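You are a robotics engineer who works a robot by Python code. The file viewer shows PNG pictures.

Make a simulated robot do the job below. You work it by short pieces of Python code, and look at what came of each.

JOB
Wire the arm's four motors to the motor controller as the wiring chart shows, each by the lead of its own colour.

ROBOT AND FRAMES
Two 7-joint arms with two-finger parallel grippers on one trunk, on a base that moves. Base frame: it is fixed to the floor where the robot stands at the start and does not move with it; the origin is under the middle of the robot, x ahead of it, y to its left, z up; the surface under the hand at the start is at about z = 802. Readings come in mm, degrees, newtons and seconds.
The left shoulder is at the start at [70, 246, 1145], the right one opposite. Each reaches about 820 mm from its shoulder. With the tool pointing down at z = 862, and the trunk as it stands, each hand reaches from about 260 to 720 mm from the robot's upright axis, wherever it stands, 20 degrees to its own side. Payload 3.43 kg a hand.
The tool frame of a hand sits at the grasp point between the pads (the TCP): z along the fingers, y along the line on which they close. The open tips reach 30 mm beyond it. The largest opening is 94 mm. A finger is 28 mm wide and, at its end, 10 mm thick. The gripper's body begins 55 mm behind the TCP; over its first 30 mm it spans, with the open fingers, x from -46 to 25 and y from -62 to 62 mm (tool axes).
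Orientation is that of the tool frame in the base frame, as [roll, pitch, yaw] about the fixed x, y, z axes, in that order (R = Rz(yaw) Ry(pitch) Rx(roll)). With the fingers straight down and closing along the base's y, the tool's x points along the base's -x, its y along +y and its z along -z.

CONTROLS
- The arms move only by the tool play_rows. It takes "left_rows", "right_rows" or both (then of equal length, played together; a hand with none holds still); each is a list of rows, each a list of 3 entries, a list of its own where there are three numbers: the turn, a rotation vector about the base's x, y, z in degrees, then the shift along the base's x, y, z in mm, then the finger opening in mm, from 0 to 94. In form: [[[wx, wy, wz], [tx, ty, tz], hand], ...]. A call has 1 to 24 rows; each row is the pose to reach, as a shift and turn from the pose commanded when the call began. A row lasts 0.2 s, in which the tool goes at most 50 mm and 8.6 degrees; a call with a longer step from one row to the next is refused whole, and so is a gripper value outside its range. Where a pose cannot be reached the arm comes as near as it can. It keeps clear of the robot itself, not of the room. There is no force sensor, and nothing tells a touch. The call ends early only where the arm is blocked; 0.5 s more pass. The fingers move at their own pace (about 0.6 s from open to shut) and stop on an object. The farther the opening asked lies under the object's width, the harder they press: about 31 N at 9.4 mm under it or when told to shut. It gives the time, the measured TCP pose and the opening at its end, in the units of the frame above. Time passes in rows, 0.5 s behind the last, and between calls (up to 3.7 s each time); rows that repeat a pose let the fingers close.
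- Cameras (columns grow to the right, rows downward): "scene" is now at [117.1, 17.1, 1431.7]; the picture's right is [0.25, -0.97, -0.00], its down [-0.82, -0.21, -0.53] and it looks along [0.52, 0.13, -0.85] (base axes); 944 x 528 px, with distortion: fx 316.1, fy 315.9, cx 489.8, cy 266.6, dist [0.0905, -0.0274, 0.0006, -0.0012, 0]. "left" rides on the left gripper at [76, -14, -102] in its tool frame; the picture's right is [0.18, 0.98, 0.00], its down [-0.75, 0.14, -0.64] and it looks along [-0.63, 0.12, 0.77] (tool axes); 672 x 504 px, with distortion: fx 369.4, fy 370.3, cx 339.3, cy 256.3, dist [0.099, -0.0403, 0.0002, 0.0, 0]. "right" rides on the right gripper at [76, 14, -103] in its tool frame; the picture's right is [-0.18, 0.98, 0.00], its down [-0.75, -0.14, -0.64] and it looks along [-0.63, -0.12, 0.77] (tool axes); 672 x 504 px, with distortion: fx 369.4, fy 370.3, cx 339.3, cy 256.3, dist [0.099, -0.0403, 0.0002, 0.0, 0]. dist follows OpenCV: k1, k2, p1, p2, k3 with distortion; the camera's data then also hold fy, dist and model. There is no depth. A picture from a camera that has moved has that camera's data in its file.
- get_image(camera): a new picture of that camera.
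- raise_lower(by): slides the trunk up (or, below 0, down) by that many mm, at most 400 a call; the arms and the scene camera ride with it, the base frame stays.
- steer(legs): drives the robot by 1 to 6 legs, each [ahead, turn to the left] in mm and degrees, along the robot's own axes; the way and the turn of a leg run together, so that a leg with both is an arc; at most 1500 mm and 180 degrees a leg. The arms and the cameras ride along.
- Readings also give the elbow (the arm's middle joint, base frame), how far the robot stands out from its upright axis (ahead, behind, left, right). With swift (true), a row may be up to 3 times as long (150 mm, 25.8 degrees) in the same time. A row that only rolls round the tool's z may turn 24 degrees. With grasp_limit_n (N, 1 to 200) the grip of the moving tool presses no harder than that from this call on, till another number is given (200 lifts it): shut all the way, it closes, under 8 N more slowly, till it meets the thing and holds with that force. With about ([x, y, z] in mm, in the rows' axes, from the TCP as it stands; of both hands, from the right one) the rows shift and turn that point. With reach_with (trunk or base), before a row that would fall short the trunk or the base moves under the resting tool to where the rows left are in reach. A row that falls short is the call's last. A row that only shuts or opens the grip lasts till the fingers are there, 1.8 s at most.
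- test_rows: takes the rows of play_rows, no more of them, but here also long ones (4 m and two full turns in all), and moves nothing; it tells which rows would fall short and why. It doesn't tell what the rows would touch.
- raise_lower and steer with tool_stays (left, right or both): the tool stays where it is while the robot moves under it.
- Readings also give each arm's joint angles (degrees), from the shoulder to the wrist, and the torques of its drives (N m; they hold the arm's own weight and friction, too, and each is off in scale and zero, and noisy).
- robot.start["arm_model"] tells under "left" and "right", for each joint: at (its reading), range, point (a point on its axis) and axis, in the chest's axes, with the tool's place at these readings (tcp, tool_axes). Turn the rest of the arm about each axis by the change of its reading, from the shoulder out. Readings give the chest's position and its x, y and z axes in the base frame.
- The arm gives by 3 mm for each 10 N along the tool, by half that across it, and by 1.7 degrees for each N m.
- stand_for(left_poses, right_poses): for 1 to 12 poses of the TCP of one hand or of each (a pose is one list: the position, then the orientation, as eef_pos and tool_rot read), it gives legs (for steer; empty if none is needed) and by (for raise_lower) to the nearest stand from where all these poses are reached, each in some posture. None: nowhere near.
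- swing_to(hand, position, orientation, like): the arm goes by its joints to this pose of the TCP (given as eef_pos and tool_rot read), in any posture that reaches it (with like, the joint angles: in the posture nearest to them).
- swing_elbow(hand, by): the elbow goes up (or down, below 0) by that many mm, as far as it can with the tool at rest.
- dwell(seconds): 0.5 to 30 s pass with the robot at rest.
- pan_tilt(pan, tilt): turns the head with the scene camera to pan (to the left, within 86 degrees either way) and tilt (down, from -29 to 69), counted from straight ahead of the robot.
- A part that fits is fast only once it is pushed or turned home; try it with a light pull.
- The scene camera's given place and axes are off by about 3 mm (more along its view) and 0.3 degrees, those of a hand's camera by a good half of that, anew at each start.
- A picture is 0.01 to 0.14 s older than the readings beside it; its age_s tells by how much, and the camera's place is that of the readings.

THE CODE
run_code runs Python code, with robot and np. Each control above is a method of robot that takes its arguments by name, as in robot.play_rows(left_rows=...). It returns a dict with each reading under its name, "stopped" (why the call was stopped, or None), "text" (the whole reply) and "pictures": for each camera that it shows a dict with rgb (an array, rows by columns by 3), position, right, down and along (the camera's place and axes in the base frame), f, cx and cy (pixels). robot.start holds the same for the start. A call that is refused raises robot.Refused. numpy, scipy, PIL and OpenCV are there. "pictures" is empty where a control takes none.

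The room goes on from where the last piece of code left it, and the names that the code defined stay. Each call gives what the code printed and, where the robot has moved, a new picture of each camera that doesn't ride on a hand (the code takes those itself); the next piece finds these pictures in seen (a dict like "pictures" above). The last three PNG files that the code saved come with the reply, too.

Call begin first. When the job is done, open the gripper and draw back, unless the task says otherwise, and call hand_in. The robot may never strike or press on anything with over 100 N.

Request:
begin()

```text
The code runs in /workdir/runs/start0.
time: 0.0
left_eef_pos: [348.3, 89.7, 1091.5]
left_tool_rot: [-179.9, 0.0, -180.0]
left_grip_width: 94.0
left_joint angles: [134.6, 39.7, 72.4, 124.3, 94.3, 99.3, -133.6]
left_joint torques: [9.55, -1.44, 8.86, -4.11, -0.12, -0.12, 0.04]
left_elbow: [249.0, 410.0, 1308.8]
right_eef_pos: [396.2, -294.2, 1108.7]
right_tool_rot: [180.0, 0.1, -180.0]
right_grip_width: 94.1
right_joint angles: [169.6, 60.6, 28.6, 120.6, -23.0, -107.0, 74.3]
right_joint torques: [6.73, -6.0, 7.21, -3.8, 0.07, 0.01, -0.04]
right_elbow: [122.4, -492.9, 1291.9]
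trunk travel left (down, up): [-725.0, 115.0]
robot x, y, heading: [-0.4, -0.7, 0.2]
stands out: [450.0, 272.0, 480.0, 571.0]
chest position: [0.9, -0.8, 1145.2]
chest axes: [[1.0, 0.0, -0.0001], [0.0, 1.0, 0.0001], [0.0001, -0.0001, 1.0]]
head pan, tilt: [14.4, 57.8]
at 0 s; pictures: scene
```

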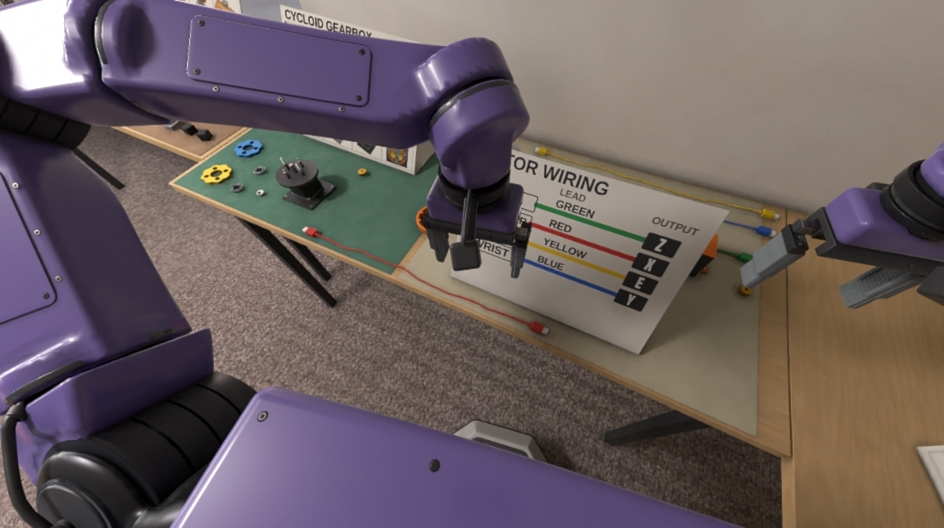

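```python
from PIL import Image
import cv2, json
print({k:v for k,v in robot.start.items() if k not in('pictures','text')})
def save(p,name,s=1):
    im=Image.fromarray(p['rgb'])
    if s!=1: im=im.resize((int(im.width*s),int(im.height*s)),Image.LANCZOS)
    im.save(name)
def grab(c):
    r=robot.get_image(camera=c); return r['pictures'][c]
for c in ['scene','left','right']:
    p=grab(c); save(p,c+'.png',2 if c=='scene' else 1.5)
    print({k:v for k,v in p.items() if k!='rgb'})
```

```text
{'stopped': None, 'time': 0.0, 'left_eef_pos': [348.3, 89.7, 1091.5], 'left_tool_rot': [-179.9, 0.0, -180.0], 'left_grip_width': 94.0, 'left_joint angles': [134.6, 39.7, 72.4, 124.3, 94.3, 99.3, -133.6], 'left_joint torques': [9.55, -1.44, 8.86, -4.11, -0.12, -0.12, 0.04], 'left_elbow': [249.0, 410.0, 1308.8], 'right_eef_pos': [396.2, -294.2, 1108.7], 'right_tool_rot': [180.0, 0.1, -180.0], 'right_grip_width': 94.1, 'right_joint angles': [169.6, 60.6, 28.6, 120.6, -23.0, -107.0, 74.3], 'right_joint torques': [6.73, -6.0, 7.21, -3.8, 0.07, 0.01, -0.04], 'right_elbow': [122.4, -492.9, 1291.9], 'trunk travel left (down, up)': [-725.0, 115.0], 'robot x, y, heading': [-0.4, -0.7, 0.2], 'stands out': [450.0, 272.0, 480.0, 571.0], 'chest position': [0.9, -0.8, 1145.2], 'chest axes': [[1.0, 0.0, -0.0001], [0.0, 1.0, 0.0001], [0.0001, -0.0001, 1.0]], 'head pan, tilt': [14.4, 57.8], 'arm_model': {'left': {'at': [134.58, 39.73, 72.42, 124.31, 94.29, 99.32, -133.59], 'range': [[-66.0, 170.0], [-23.0, 147.0], [-147.0, 147.0], [2.0, 144.0], [-164.0, 164.0], [-164.0, 164.0], [-172.0, 172.0]], 'point': [[69.9, 177.2, 0.1], [69.9, 246.4, 0.1], [117.5, 301.9, 46.9], [247.6, 409.7, 162.7], [295.9, 309.7, 165.7], [347.0, 90.0, 136.4], [347.0, 90.0, 81.4]], 'axis': [[0.0, -1.0, 0.0001], [-0.7019, 0.0001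, 0.7122], [-0.5478, -0.6392, -0.5398], [0.5317, 0.2322, -0.8145], [-0.2248, 0.9659, 0.1286], [0.6271, 0.5972, 0.5001], [0.0, 0.0002, 1.0]], 'slides': [False, False, False, False, False, False, False], 'tcp': [347.0, 90.0, -53.6], 'tool_axes': [[-1.0, 0.0, 0.0], [0.0, 1.0, -0.0002], [0.0, -0.0002, -1.0]]}, 'right': {'at': [169.6, 60.61, 28.58, 120.63, -23.02, -107.01, 74.25], 'range': [[-66.0, 170.0], [-23.0, 147.0], [-147.0, 147.0], [2.0, 144.0], [-164.0, 164.0], [-164.0, 164.0], [-172.0, 172.0]], 'point': [[69.9, -177.0, 0.1], [69.9, -246.2, 0.1], [77.6, -321.9, 42.0], [123.4, -491.5, 147.3], [221.5, -441.1, 160.3], [394.9, -294.1, 153.6], [395.0, -294.1, 98.6]], 'axis': [[0.0, -1.0, 0.0001], [0.9836, 0.0, -0.1804], [0.0885, -0.8713, 0.4827], [-0.3325, 0.431, 0.8389], [0.7628, 0.6459, -0.0295], [0.8343, -0.2338, -0.4993], [0.0012, 0.0005, -1.0]], 'slides': [False, False, False, False, False, False, False], 'tcp': [395.2, -294.0, -36.4], 'tool_axes': [[-1.0, -0.0012, -0.0012], [-0.0012, 1.0, 0.0005], [0.0012, 0.0005, -1.0]]}}}
{'position': array([ 117.1,   17.1, 1431.7]), 'right': array([ 2.483e-01, -9.687e-01, -1.000e-04]), 'down': array([-0.82  , -0.2102, -0.5325]), 'along': array([ 0.5158,  0.1323, -0.8465]), 'f': 316.1, 'cx': 489.8, 'cy': 266.6, 'fy': 315.9, 'dist': array([ 0.0905, -0.0274,  0.0006, -0.0012,  0.    ]), 'model': 'radial', 'age_s': 0.03}
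{'position': array([ 271.8,   75.5, 1194.3]), 'right': array([-1.862e-01,  9.825e-01,  3.000e-04]), 'down': array([0.753 , 0.1425, 0.6424]), 'along': array([ 0.6311,  0.1199, -0.7664]), 'f': 369.4, 'cx': 339.3, 'cy': 256.3, 'fy': 370.3, 'dist': array([ 0.099 , -0.0403,  0.0002,  0.    ,  0.    ]), 'model': 'radial', 'age_s': 0.035}
{'position': array([ 319.4, -280.3, 1210. ]), 'right': array([1.843e-01, 9.828e-01, 7.000e-04]), 'down': array([ 0.7529, -0.1416,  0.6427]), 'along': array([ 0.6318, -0.1178, -0.7661]), 'f': 369.4, 'cx': 339.3, 'cy': 256.3, 'fy': 370.3, 'dist': array([ 0.099 , -0.0403,  0.0002,  0.    ,  0.    ]), 'model': 'radial', 'age_s': 0.028}
at 0 s; pictures: scene.png, left.png, right.png
```

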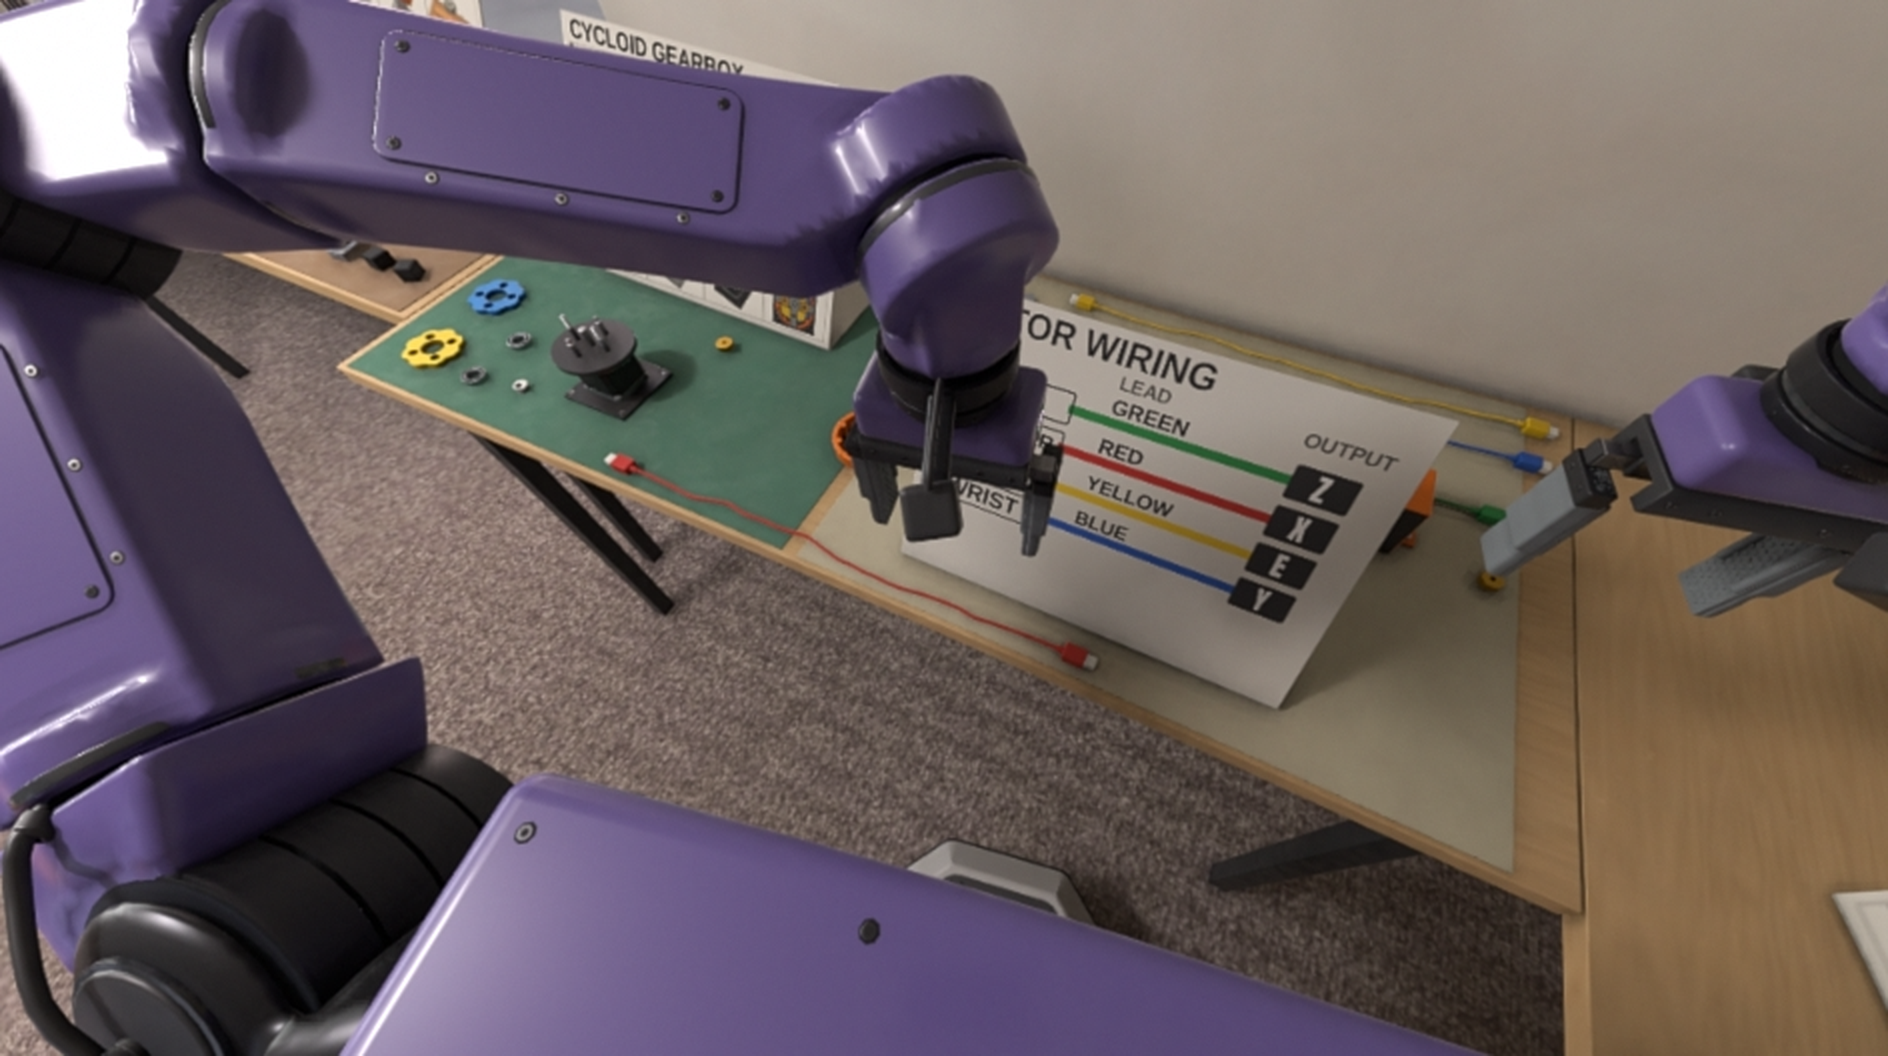

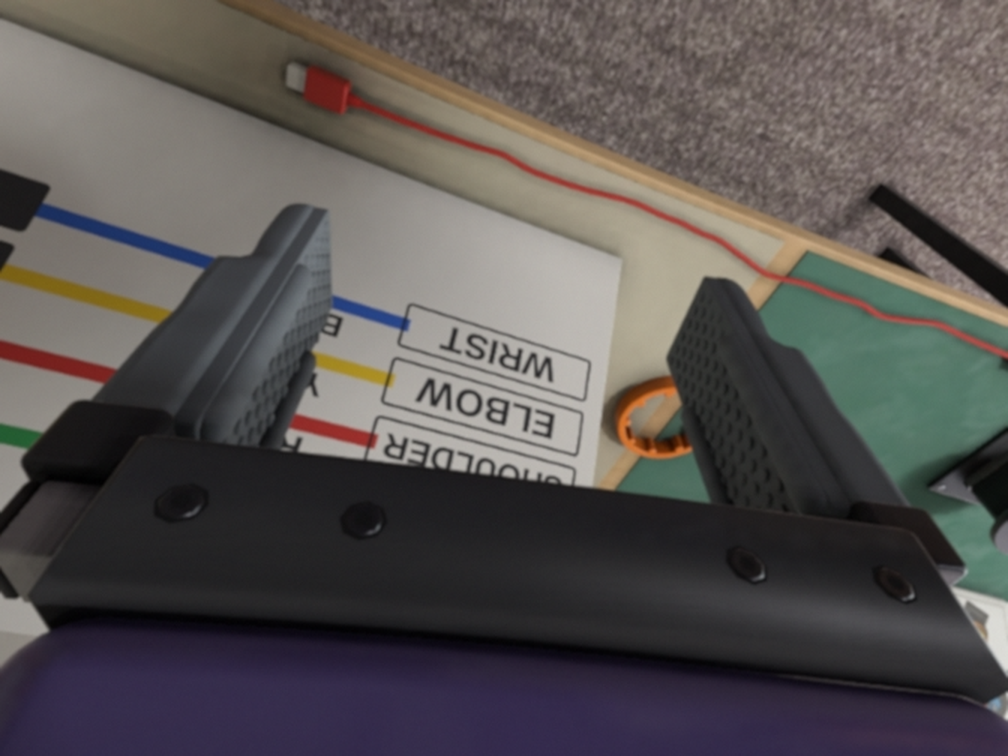

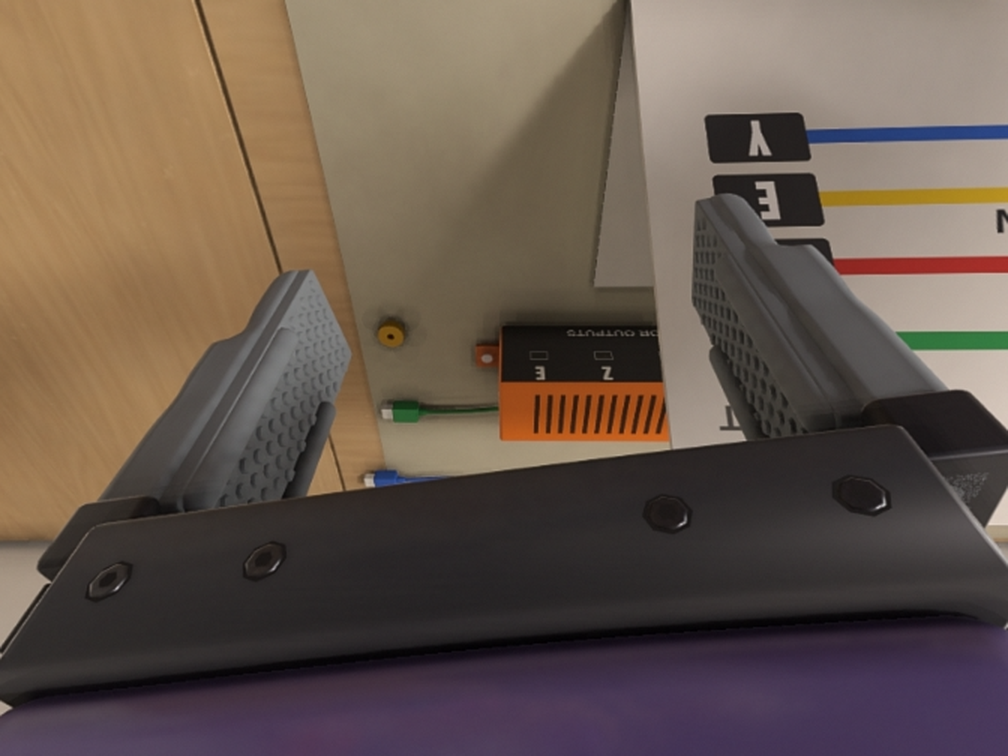

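```python
from scipy.spatial.transform import Rotation as Rot
def brief(r):
    print({k:r[k] for k in ['stopped','time','left_eef_pos','left_tool_rot','left_grip_width','right_eef_pos','right_tool_rot','right_grip_width','robot x, y, heading','chest position'] if k in r})
r=robot.raise_lower(by=110); brief(r)
r=robot.pan_tilt(pan=0,tilt=45); save(grab('scene'),'a.png',1.5)
r=robot.pan_tilt(pan=-55,tilt=40); save(grab('scene'),'b.png',1.5)
r=robot.pan_tilt(pan=60,tilt=35); save(grab('scene'),'c.png',1.5)
r=robot.pan_tilt(pan=0,tilt=50)
print(r['text'])
```

```text
{'stopped': None, 'time': 1.9, 'left_eef_pos': [347.3, 88.7, 1200.2], 'left_tool_rot': [-179.9, -0.1, -180.0], 'left_grip_width': 94.0, 'right_eef_pos': [394.9, -293.5, 1219.1], 'right_tool_rot': [179.9, 0.0, -180.0], 'right_grip_width': 94.1, 'robot x, y, heading': [-0.4, -0.7, 0.2], 'chest position': [0.9, 0.1, 1251.8]}
time: 8.8
left_eef_pos: [348.1, 89.3, 1200.7]
left_tool_rot: [-179.9, 0.0, -180.0]
left_grip_width: 94.0
left_joint angles: [134.8, 39.6, 72.6, 124.0, 94.5, 99.7, -133.9]
left_joint torques: [9.36, -0.7, 8.96, -4.22, -0.14, -0.15, 0.07]
left_elbow: [246.5, 409.1, 1415.7]
right_eef_pos: [396.7, -295.3, 1218.3]
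right_tool_rot: [180.0, 0.1, -180.0]
right_grip_width: 94.1
right_joint angles: [169.8, 60.4, 28.7, 120.4, -22.5, -107.3, 74.3]
right_joint torques: [6.7, -5.83, 7.36, -3.7, 0.0, -0.04, -0.01]
right_elbow: [125.0, -492.5, 1400.2]
trunk travel left (down, up): [-835.0, 5.0]
robot x, y, heading: [-0.4, -0.7, 0.2]
stands out: [450.0, 272.0, 479.0, 571.0]
chest position: [0.6, 0.3, 1251.8]
chest axes: [[1.0, 0.0, -0.0001], [0.0, 1.0, 0.0001], [0.0001, -0.0001, 1.0]]
head pan, tilt: [0.0, 50.1]
at 9 s; pictures: scene, a.png, b.png, c.png
```

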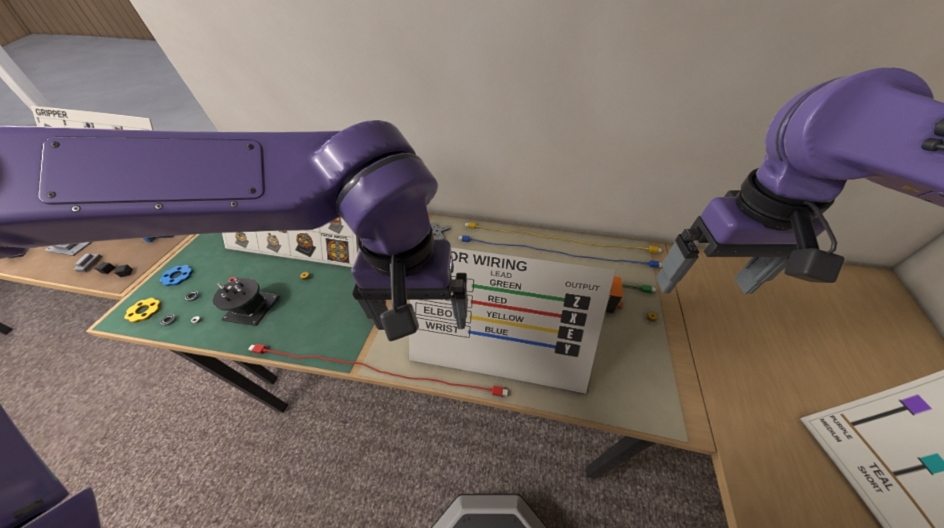

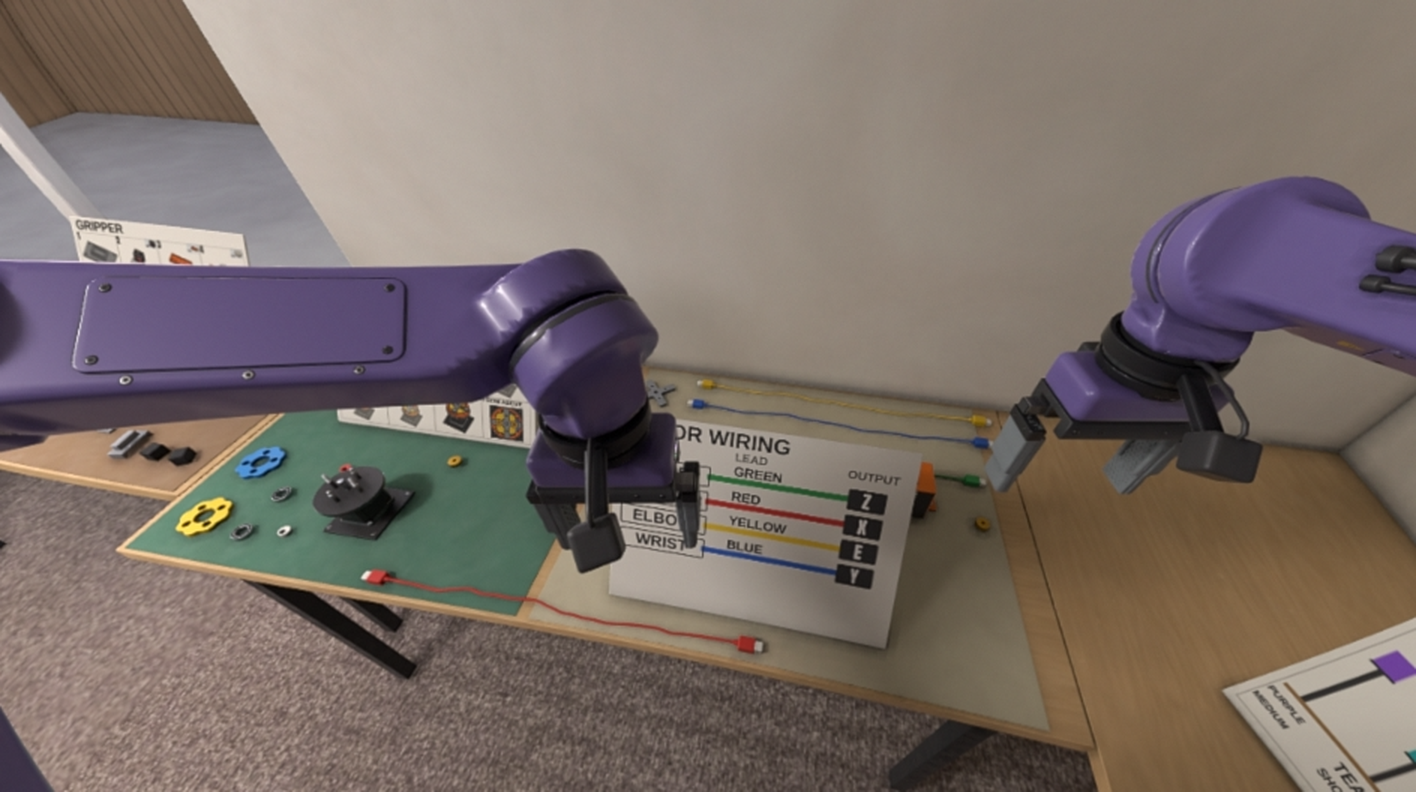

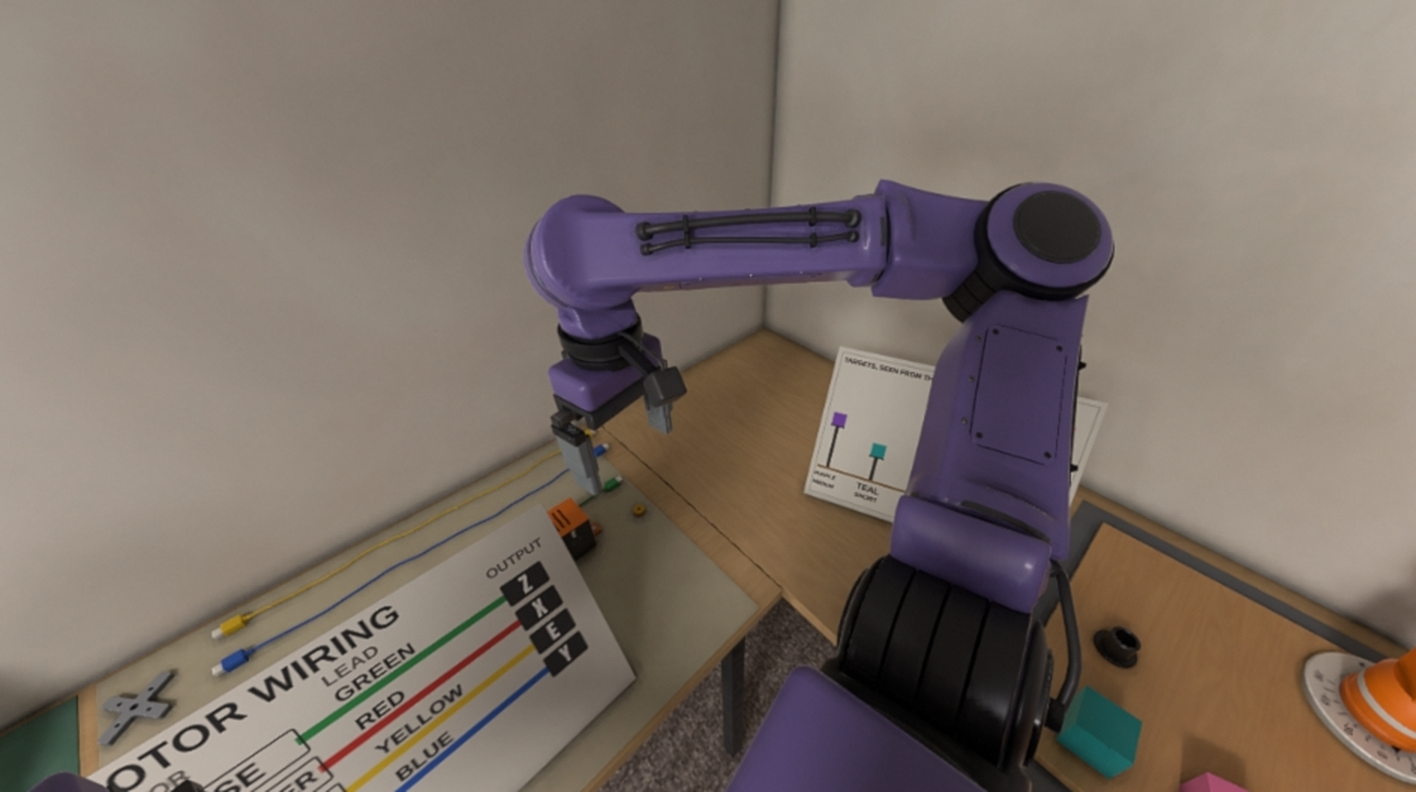

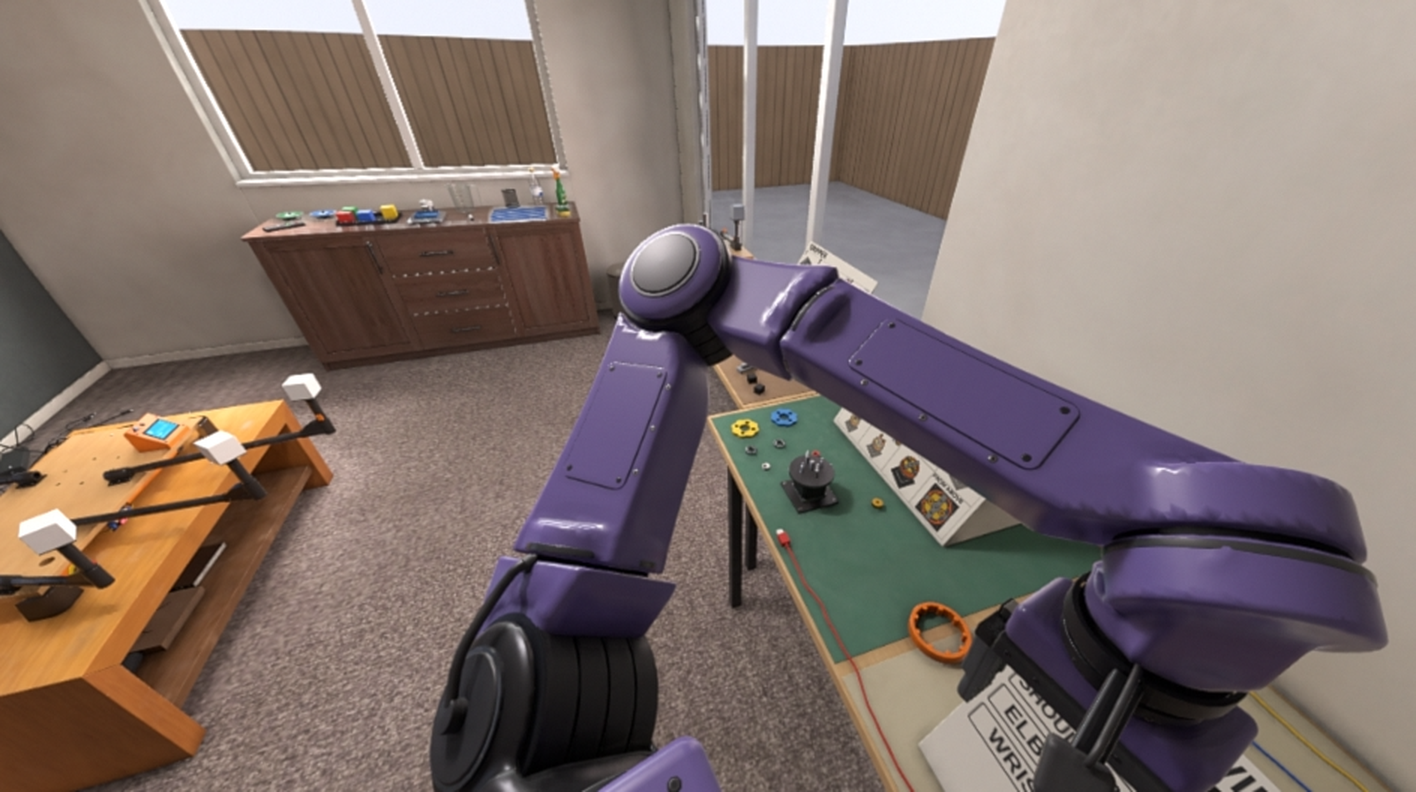

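```python
S={}
def upd(r):
    S.update({k:v for k,v in r.items() if k not in('pictures',)}); return r
upd(r)
def Rm(rpy): return Rot.from_euler('xyz',rpy,degrees=True).as_matrix()
def rpy(R): return Rot.from_matrix(R).as_euler('xyz',degrees=True)
def meas(h): return np.array(S[h+'_eef_pos'],float), Rm(S[h+'_tool_rot'])
def ray(p,u,v):
    K=np.array([[p['f'],0,p['cx']],[0,p['fy'],p['cy']],[0,0,1]])
    x=cv2.undistortPointsIter(np.array([[[u,v]]],float),K,np.array(p['dist'],float),None,None,(3,100,1e-9))[0,0] if hasattr(cv2,'undistortPointsIter') else cv2.undistortPoints(np.array([[[u,v]]],float),K,np.array(p['dist'],float))[0,0]
    d=x[0]*np.array(p['right'])+x[1]*np.array(p['down'])+np.array(p['along'])
    return np.array(p['position'],float), d/np.linalg.norm(d)
def onz(p,u,v,z=802):
    o,d=ray(p,u,v); return o+d*(z-o[2])/d[2]
def onplane(p,u,v,q,n):
    o,d=ray(p,u,v); return o+d*np.dot(np.array(q)-o,n)/np.dot(d,n)
def proj(p,X):
    X=np.atleast_2d(np.array(X,float))-p['position']
    C=np.c_[X@p['right'],X@p['down'],X@p['along']]
    K=np.array([[p['f'],0,p['cx']],[0,p['fy'],p['cy']],[0,0,1]])
    return cv2.projectPoints(C,np.zeros(3),np.zeros(3),K,np.array(p['dist'],float))[0].reshape(-1,2)
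def tri(obs):
    A=np.zeros((3,3));b=np.zeros(3);L=[]
    for p,u,v in obs:
        o,d=ray(p,u,v);M=np.eye(3)-np.outer(d,d);A+=M;b+=M@o;L.append((o,M))
    X=np.linalg.solve(A,b)
    return X,[round(float(np.linalg.norm(M@(X-o))),2) for o,M in L]
np.set_printoptions(precision=2,suppress=True)
upd(robot.pan_tilt(pan=-86,tilt=45)); pr=grab('scene'); save(pr,'a.png',1.5)
upd(robot.pan_tilt(pan=0,tilt=50)); p0=grab('scene')
for n,(u,v) in dict(chartFL=(409,361),chartFR=(587,393),red1=(258,349),red2=(498,391),tableFR=(712,453),tableFL=(88,331),yel1=(473,226),yel2=(654,249),blue1=(466,239),blue2=(654,264),green2=(647,289),wall=(600,228)).items(): print(n,onz(p0,u,v))
save(grab('right'),'b.png',1.5);save(grab('left'),'c.png',1.5)
```

```text
chartFL [451.86 196.81 802.  ]
chartFR [ 377.26 -221.15  802.  ]
red1 [489.72 565.43 802.  ]
red2 [379.79 -18.92 802.  ]
tableFR [ 267.76 -443.4   802.  ]
tableFL [544.94 991.9  802.  ]
yel1 [934.5   57.98 802.  ]
yel2 [ 824.95 -519.54  802.  ]
blue1 [871.51  79.09 802.  ]
blue2 [ 762.61 -499.26  802.  ]
green2 [ 668.79 -449.12  802.  ]
wall [ 922.98 -373.73  802.  ]
at 13 s; pictures: scene, a.png, b.png, c.png
```

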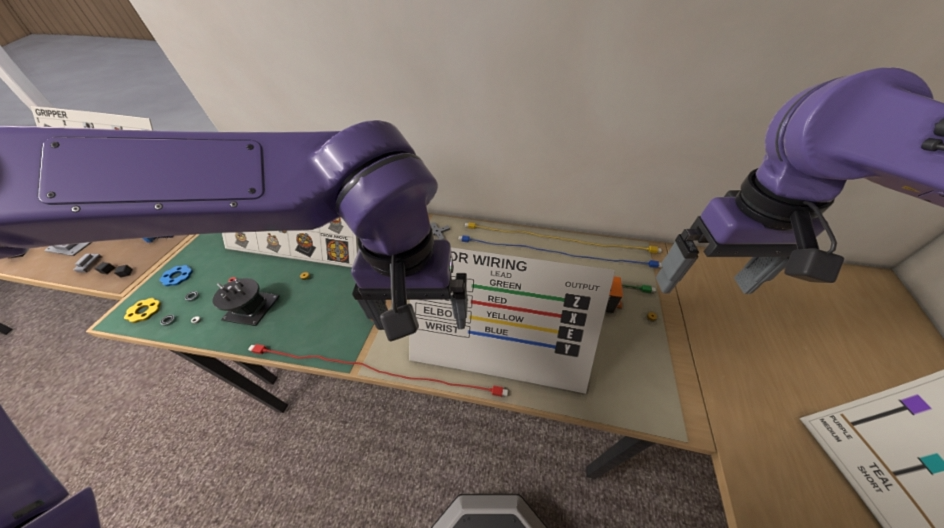

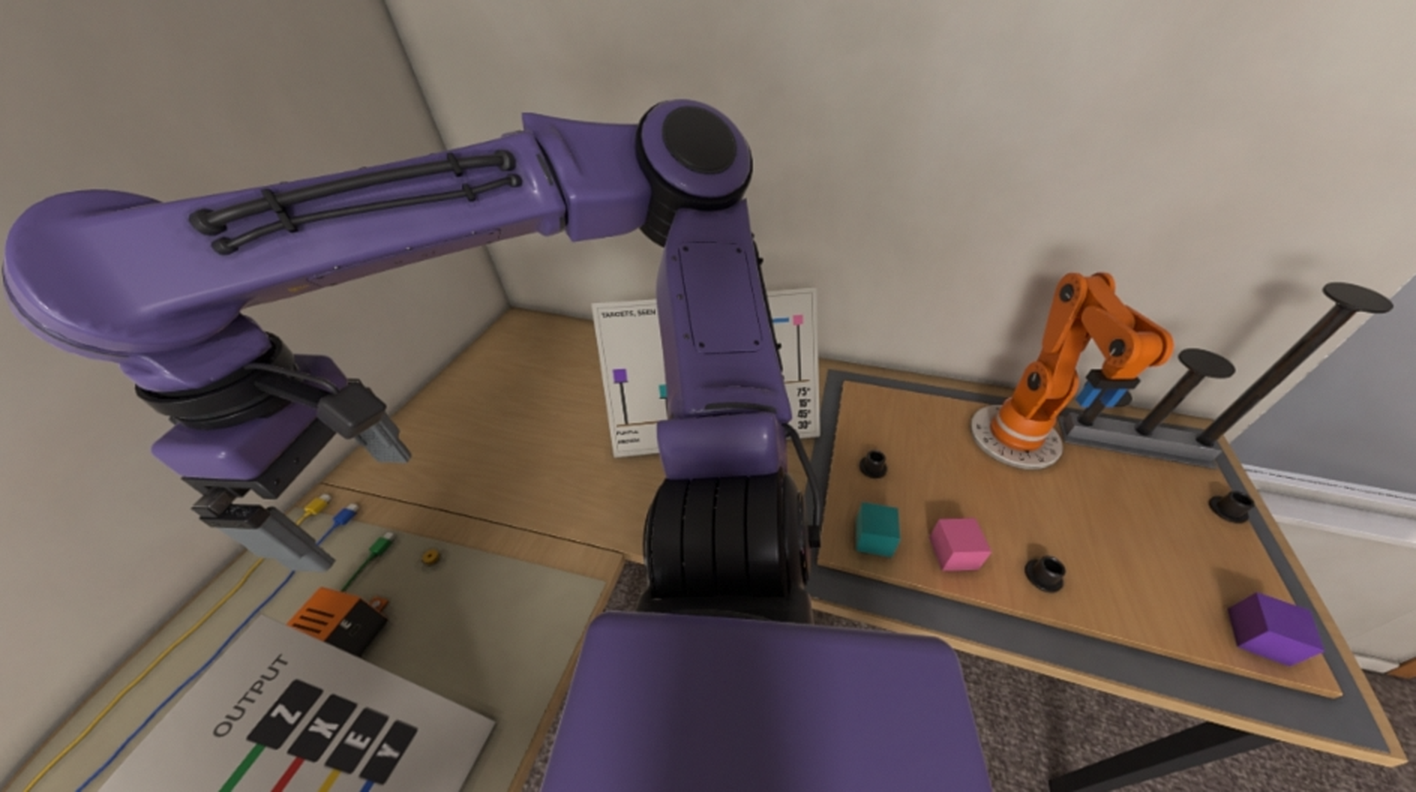

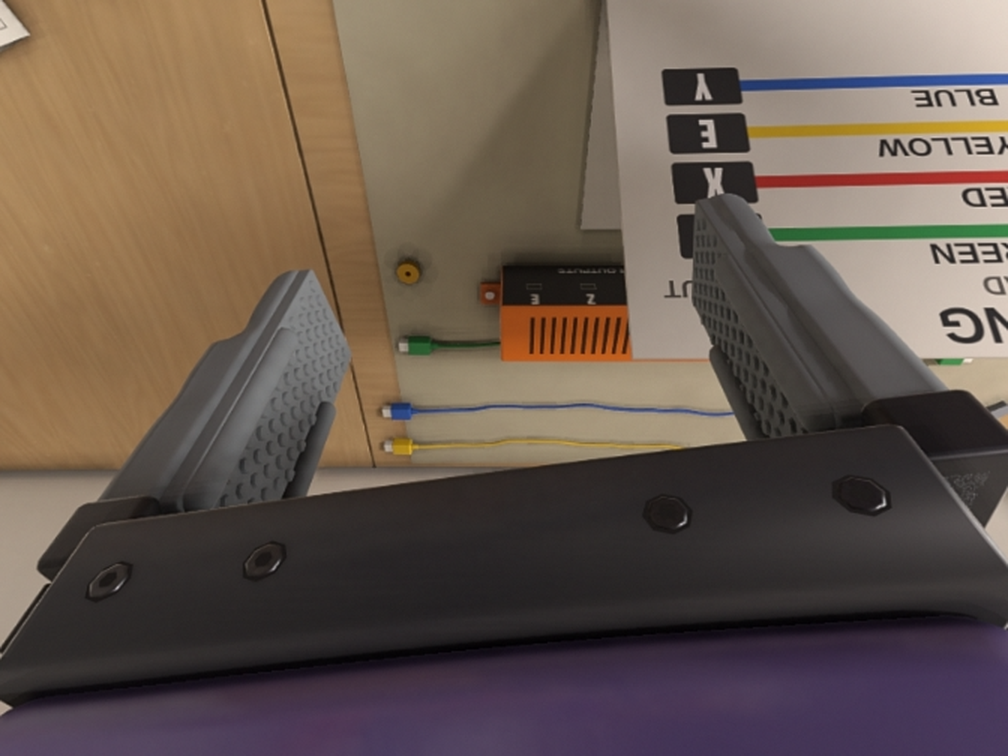

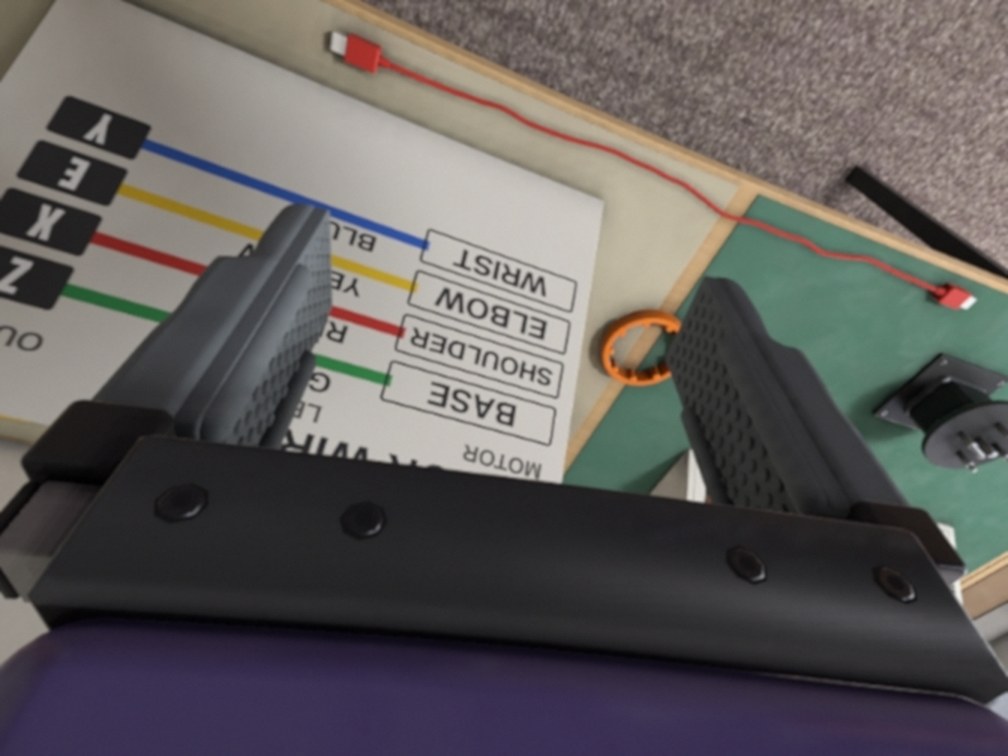

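```python
pR=grab('right')
print('chart top right',tri([(p0,614,269),(pR,633/1.5,358/1.5)]))
print('green2',tri([(p0,647,289),(pR,420/1.5,346/1.5)]))
print('blue2',tri([(p0,654,264),(pR,401/1.5,411/1.5)]))
print('back foot',onz(pR,582/1.5,228/1.5),'ctrl bottom',onz(pR,502/1.5,266/1.5))
CMD={}
def sync(h=None):
    for k in ([h] if h else ['left','right']):
        p,R=meas(k); CMD[k]=[p,R,CMD[k][2] if k in CMD else 94]
sync()
def Rdown(yaw=0,pitch=0,roll=0):
    # fingers down; yaw about z (0: camera looks along +x); pitch>0: fingers tip towards the look direction
    return Rot.from_euler('z',yaw,degrees=True).as_matrix()@Rot.from_euler('y',-pitch,degrees=True).as_matrix()@Rot.from_euler('x',roll,degrees=True).as_matrix()@np.diag([-1.,1,-1])
def interp(p0,R0,p1,R1,step,astep,n=None):
    rv=Rot.from_matrix(R1@R0.T).as_rotvec(degrees=True)
    if n is None: n=max(1,int(np.ceil(max(np.linalg.norm(p1-p0)/step,np.linalg.norm(rv)/astep)-1e-9)))
    return [(p0+(p1-p0)*i/n,Rot.from_rotvec(rv*i/n,degrees=True).as_matrix()@R0) for i in range(1,n+1)]
def torow(h,p,R,g):
    p0,R0,_=CMD[h]
    return [Rot.from_matrix(R@R0.T).as_rotvec(degrees=True).tolist(),(p-p0).tolist(),float(g)]
def play(h,poses,quiet=False,**kw):
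    for i in range(0,len(poses),24):
        ch=poses[i:i+24]
        r=upd(robot.play_rows(**{h+'_rows':[torow(h,*q) for q in ch]},**kw))
        CMD[h]=[np.array(ch[-1][0],float),ch[-1][1],ch[-1][2]]
        p,R=meas(h)
        e=np.linalg.norm(p-CMD[h][0]); ea=np.degrees(Rot.from_matrix(R@CMD[h][1].T).magnitude())
        if r['stopped'] or e>12 or ea>5:
            print('!!',r['stopped'],e,ea); print(r['text']); sync(h); raise RuntimeError('stopped')
    if not quiet: print(h,'at',p,'err',p-CMD[h][0],'ang %.1f'%ea,'grip',S[h+'_grip_width'],'t',S['time'])
    return r
def plan(h,wps,step=35,astep=7):
    p0,R0,g0=CMD[h]; out=[]
    for w in wps:
        p,R,g=(list(w)+[None,None])[:3]
        p=p0 if p is None else np.array(p,float); R=R0 if R is None else R; g=g0 if g is None else g
        out+=[(a,b,g) for a,b in interp(p0,R0,p,R,step,astep)]
        p0,R0,g0=p,R,g
    return out
def move(h,p=None,R=None,g=None,step=35,astep=7,hold=0,**kw):
    ps=plan(h,[(p,R,g)],step,astep); return play(h,ps+[ps[-1]]*hold,**kw)
def test(h,wps):
    p0,R0,g0=CMD[h]; rows=[]
    for w in wps:
        p,R=w[0],w[1]; rows.append(torow(h,np.array(p,float),R,g0))
    r=robot.test_rows(**{h+'_rows':rows}); print(r['text']); return r
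r=test('right',[([560,-330,1220],Rdown(60,-10))]); print(r.keys())
r=test('left',[([560,250,1220],Rdown(-70,-10))])
```

```text
chart top right (array([ 525.51, -243.84, 1063.43]), [1.29, 1.29])
green2 (array([ 665.5 , -445.75,  807.81]), [0.76, 0.76])
blue2 (array([ 764.15, -500.26,  800.75]), [0.36, 0.36])
back foot [ 562.61 -250.92  802.  ] ctrl bottom [ 588.07 -335.73  802.  ]
every row is in reach
dict_keys(['stopped', 'text', 'every row is in reach', 'pictures'])
left hand would fall short: row 1 (row 1: joint 7 at its end (1 is at the shoulder); short by 185.0 mm and 49.0 degrees; another posture of the arm reaches the last pose; with reach_with the robot looks for a place from which the rows are in reach)
at 13 s; pictures: scene
```

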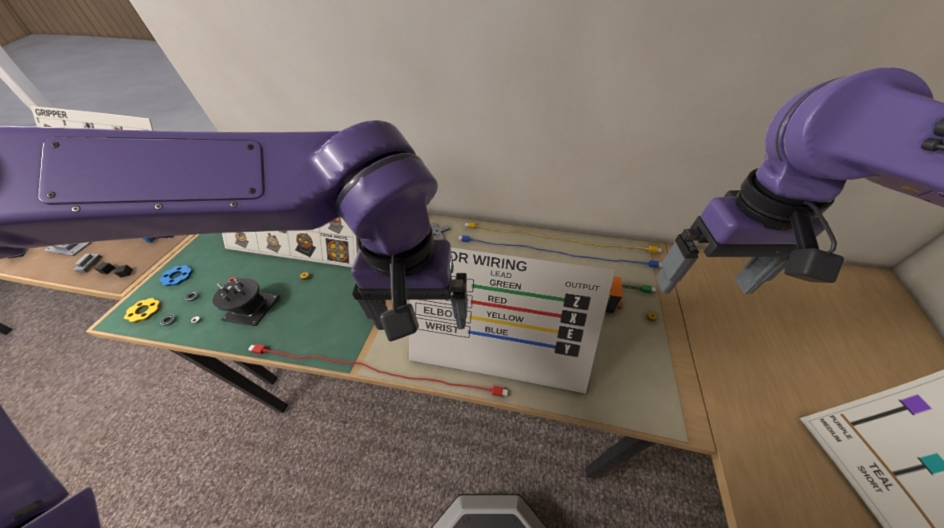

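```python
test('right',[([640,-300,1220],Rdown(75,-10))])
move('right',[640,-300,1220],Rdown(75,-10))
pR=grab('right'); save(pR,'a.png',2)
```

```text
every row is in reach
right at [ 639.3 -297.  1219.3] err [-0.7  3.  -0.7] ang 0.2 grip 94.1 t 15.5
at 15 s; pictures: scene, a.png
```

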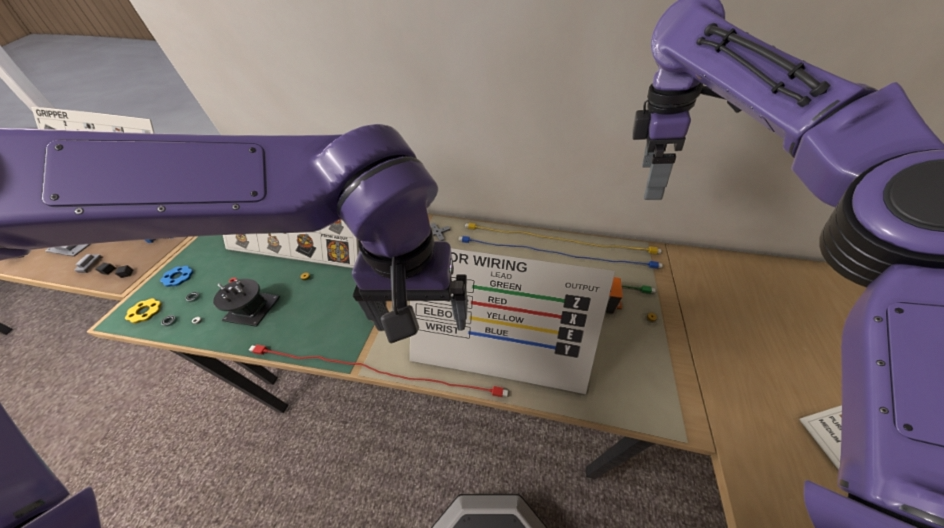

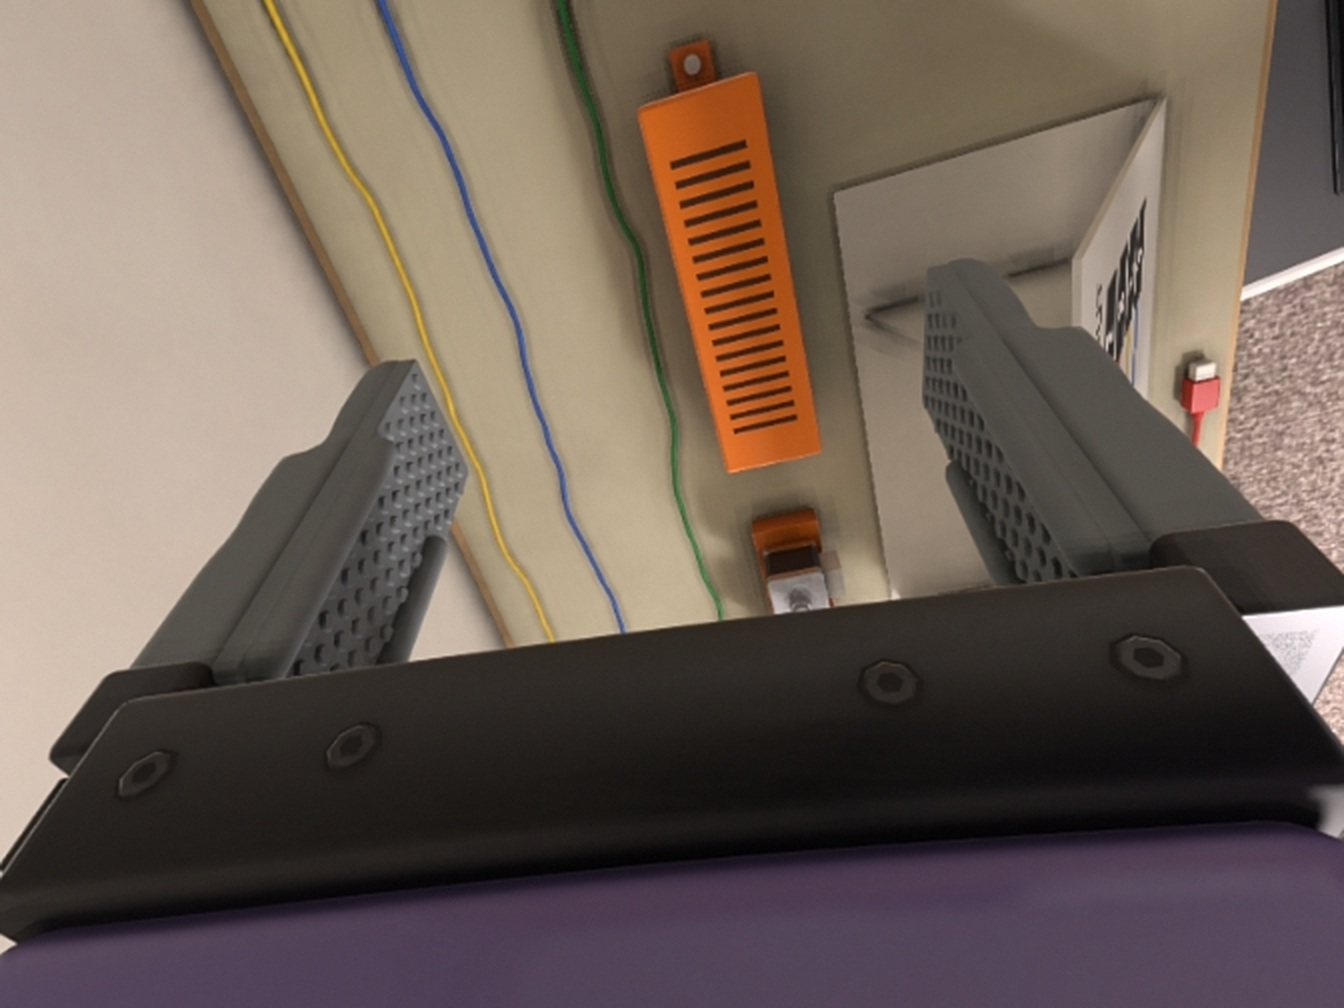

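```python
test('right',[([660,-200,1230],Rdown(75,15))])
move('right',[660,-200,1230],Rdown(75,15),hold=2)
pR2=grab('right'); save(pR2,'a.png',2)
```

```text
every row is in reach
right at [ 658.7 -199.4 1231.6] err [-1.3  0.6  1.6] ang 0.3 grip 94.1 t 16.9
at 17 s; pictures: scene, a.png
```

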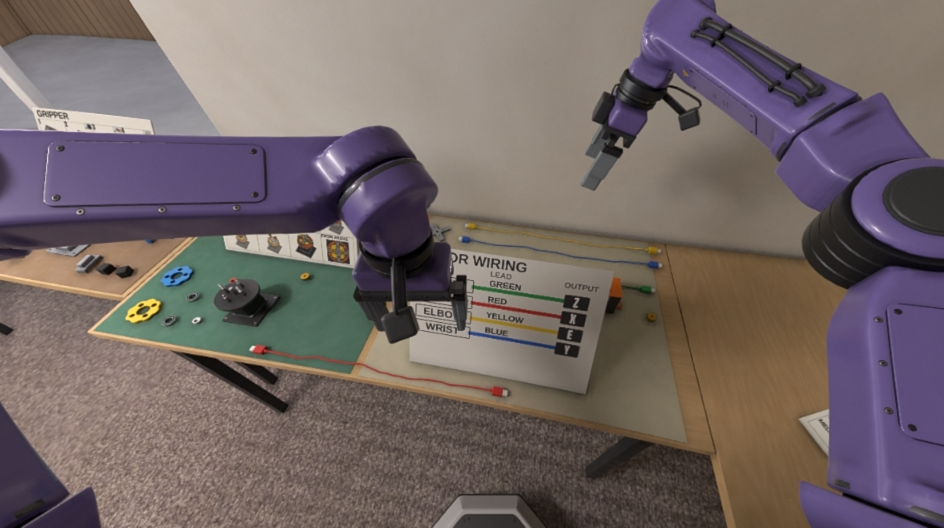

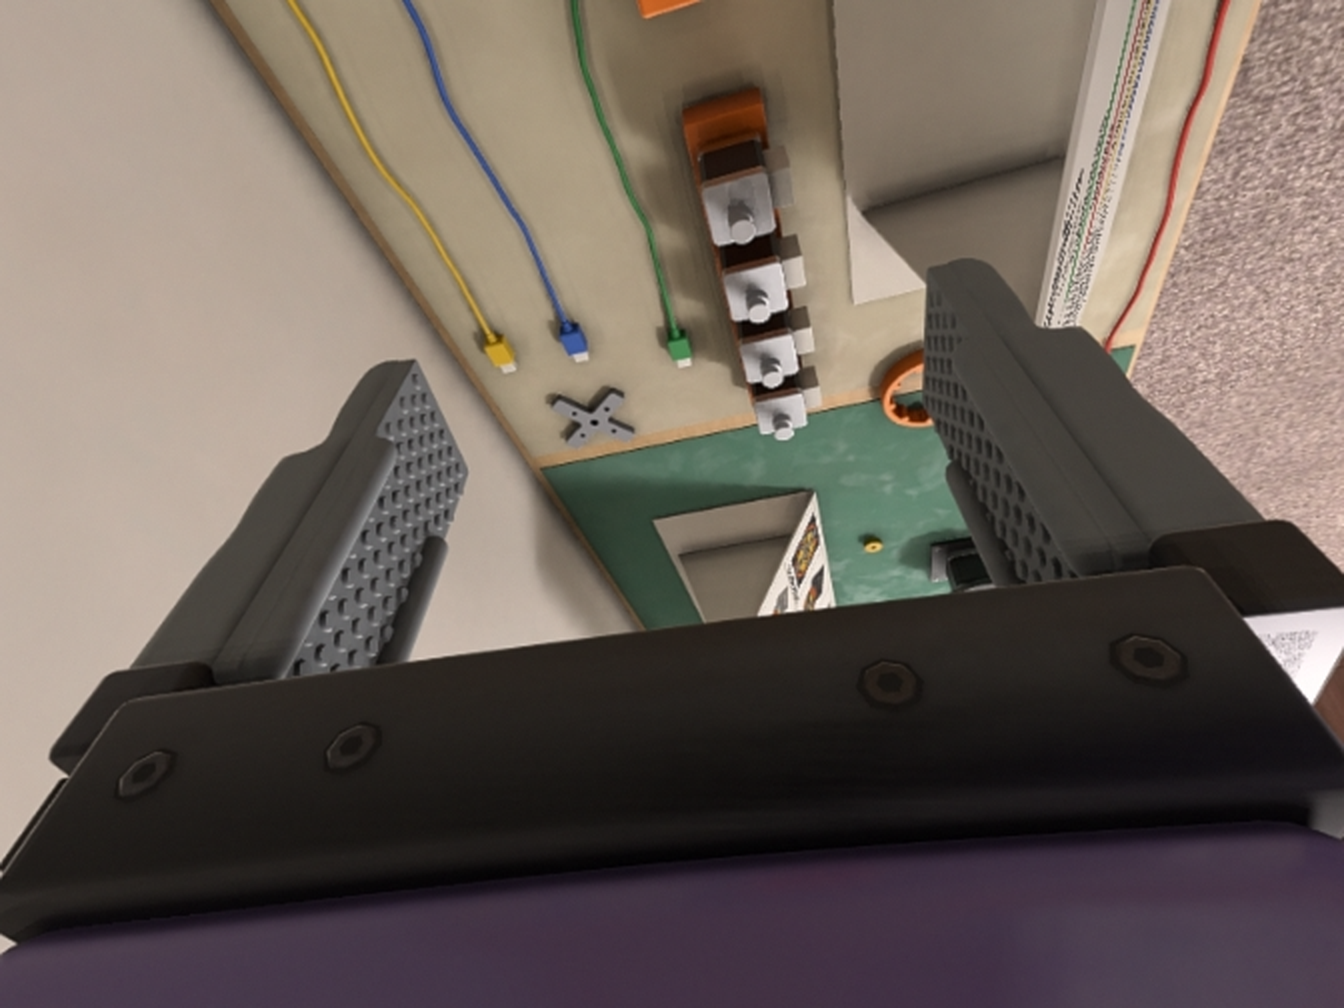

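```python
test('right',[([560,-420,1200],Rdown(70,5)),([480,-480,1020],Rdown(60,15))])
move('right',[560,-420,1200],Rdown(70,5),hold=2)
pR3=grab('right'); save(pR3,'a.png',2)
move('right',[480,-480,1020],Rdown(60,15),hold=2)
pR4=grab('right'); save(pR4,'b.png',2)
```

```text
every row is in reach
right at [ 560.3 -416.7 1200.8] err [0.3 3.3 0.8] ang 0.4 grip 94.1 t 19.0
right at [ 479.1 -479.6 1019. ] err [-0.9  0.4 -1. ] ang 0.2 grip 94.1 t 20.8
at 21 s; pictures: scene, a.png, b.png
```

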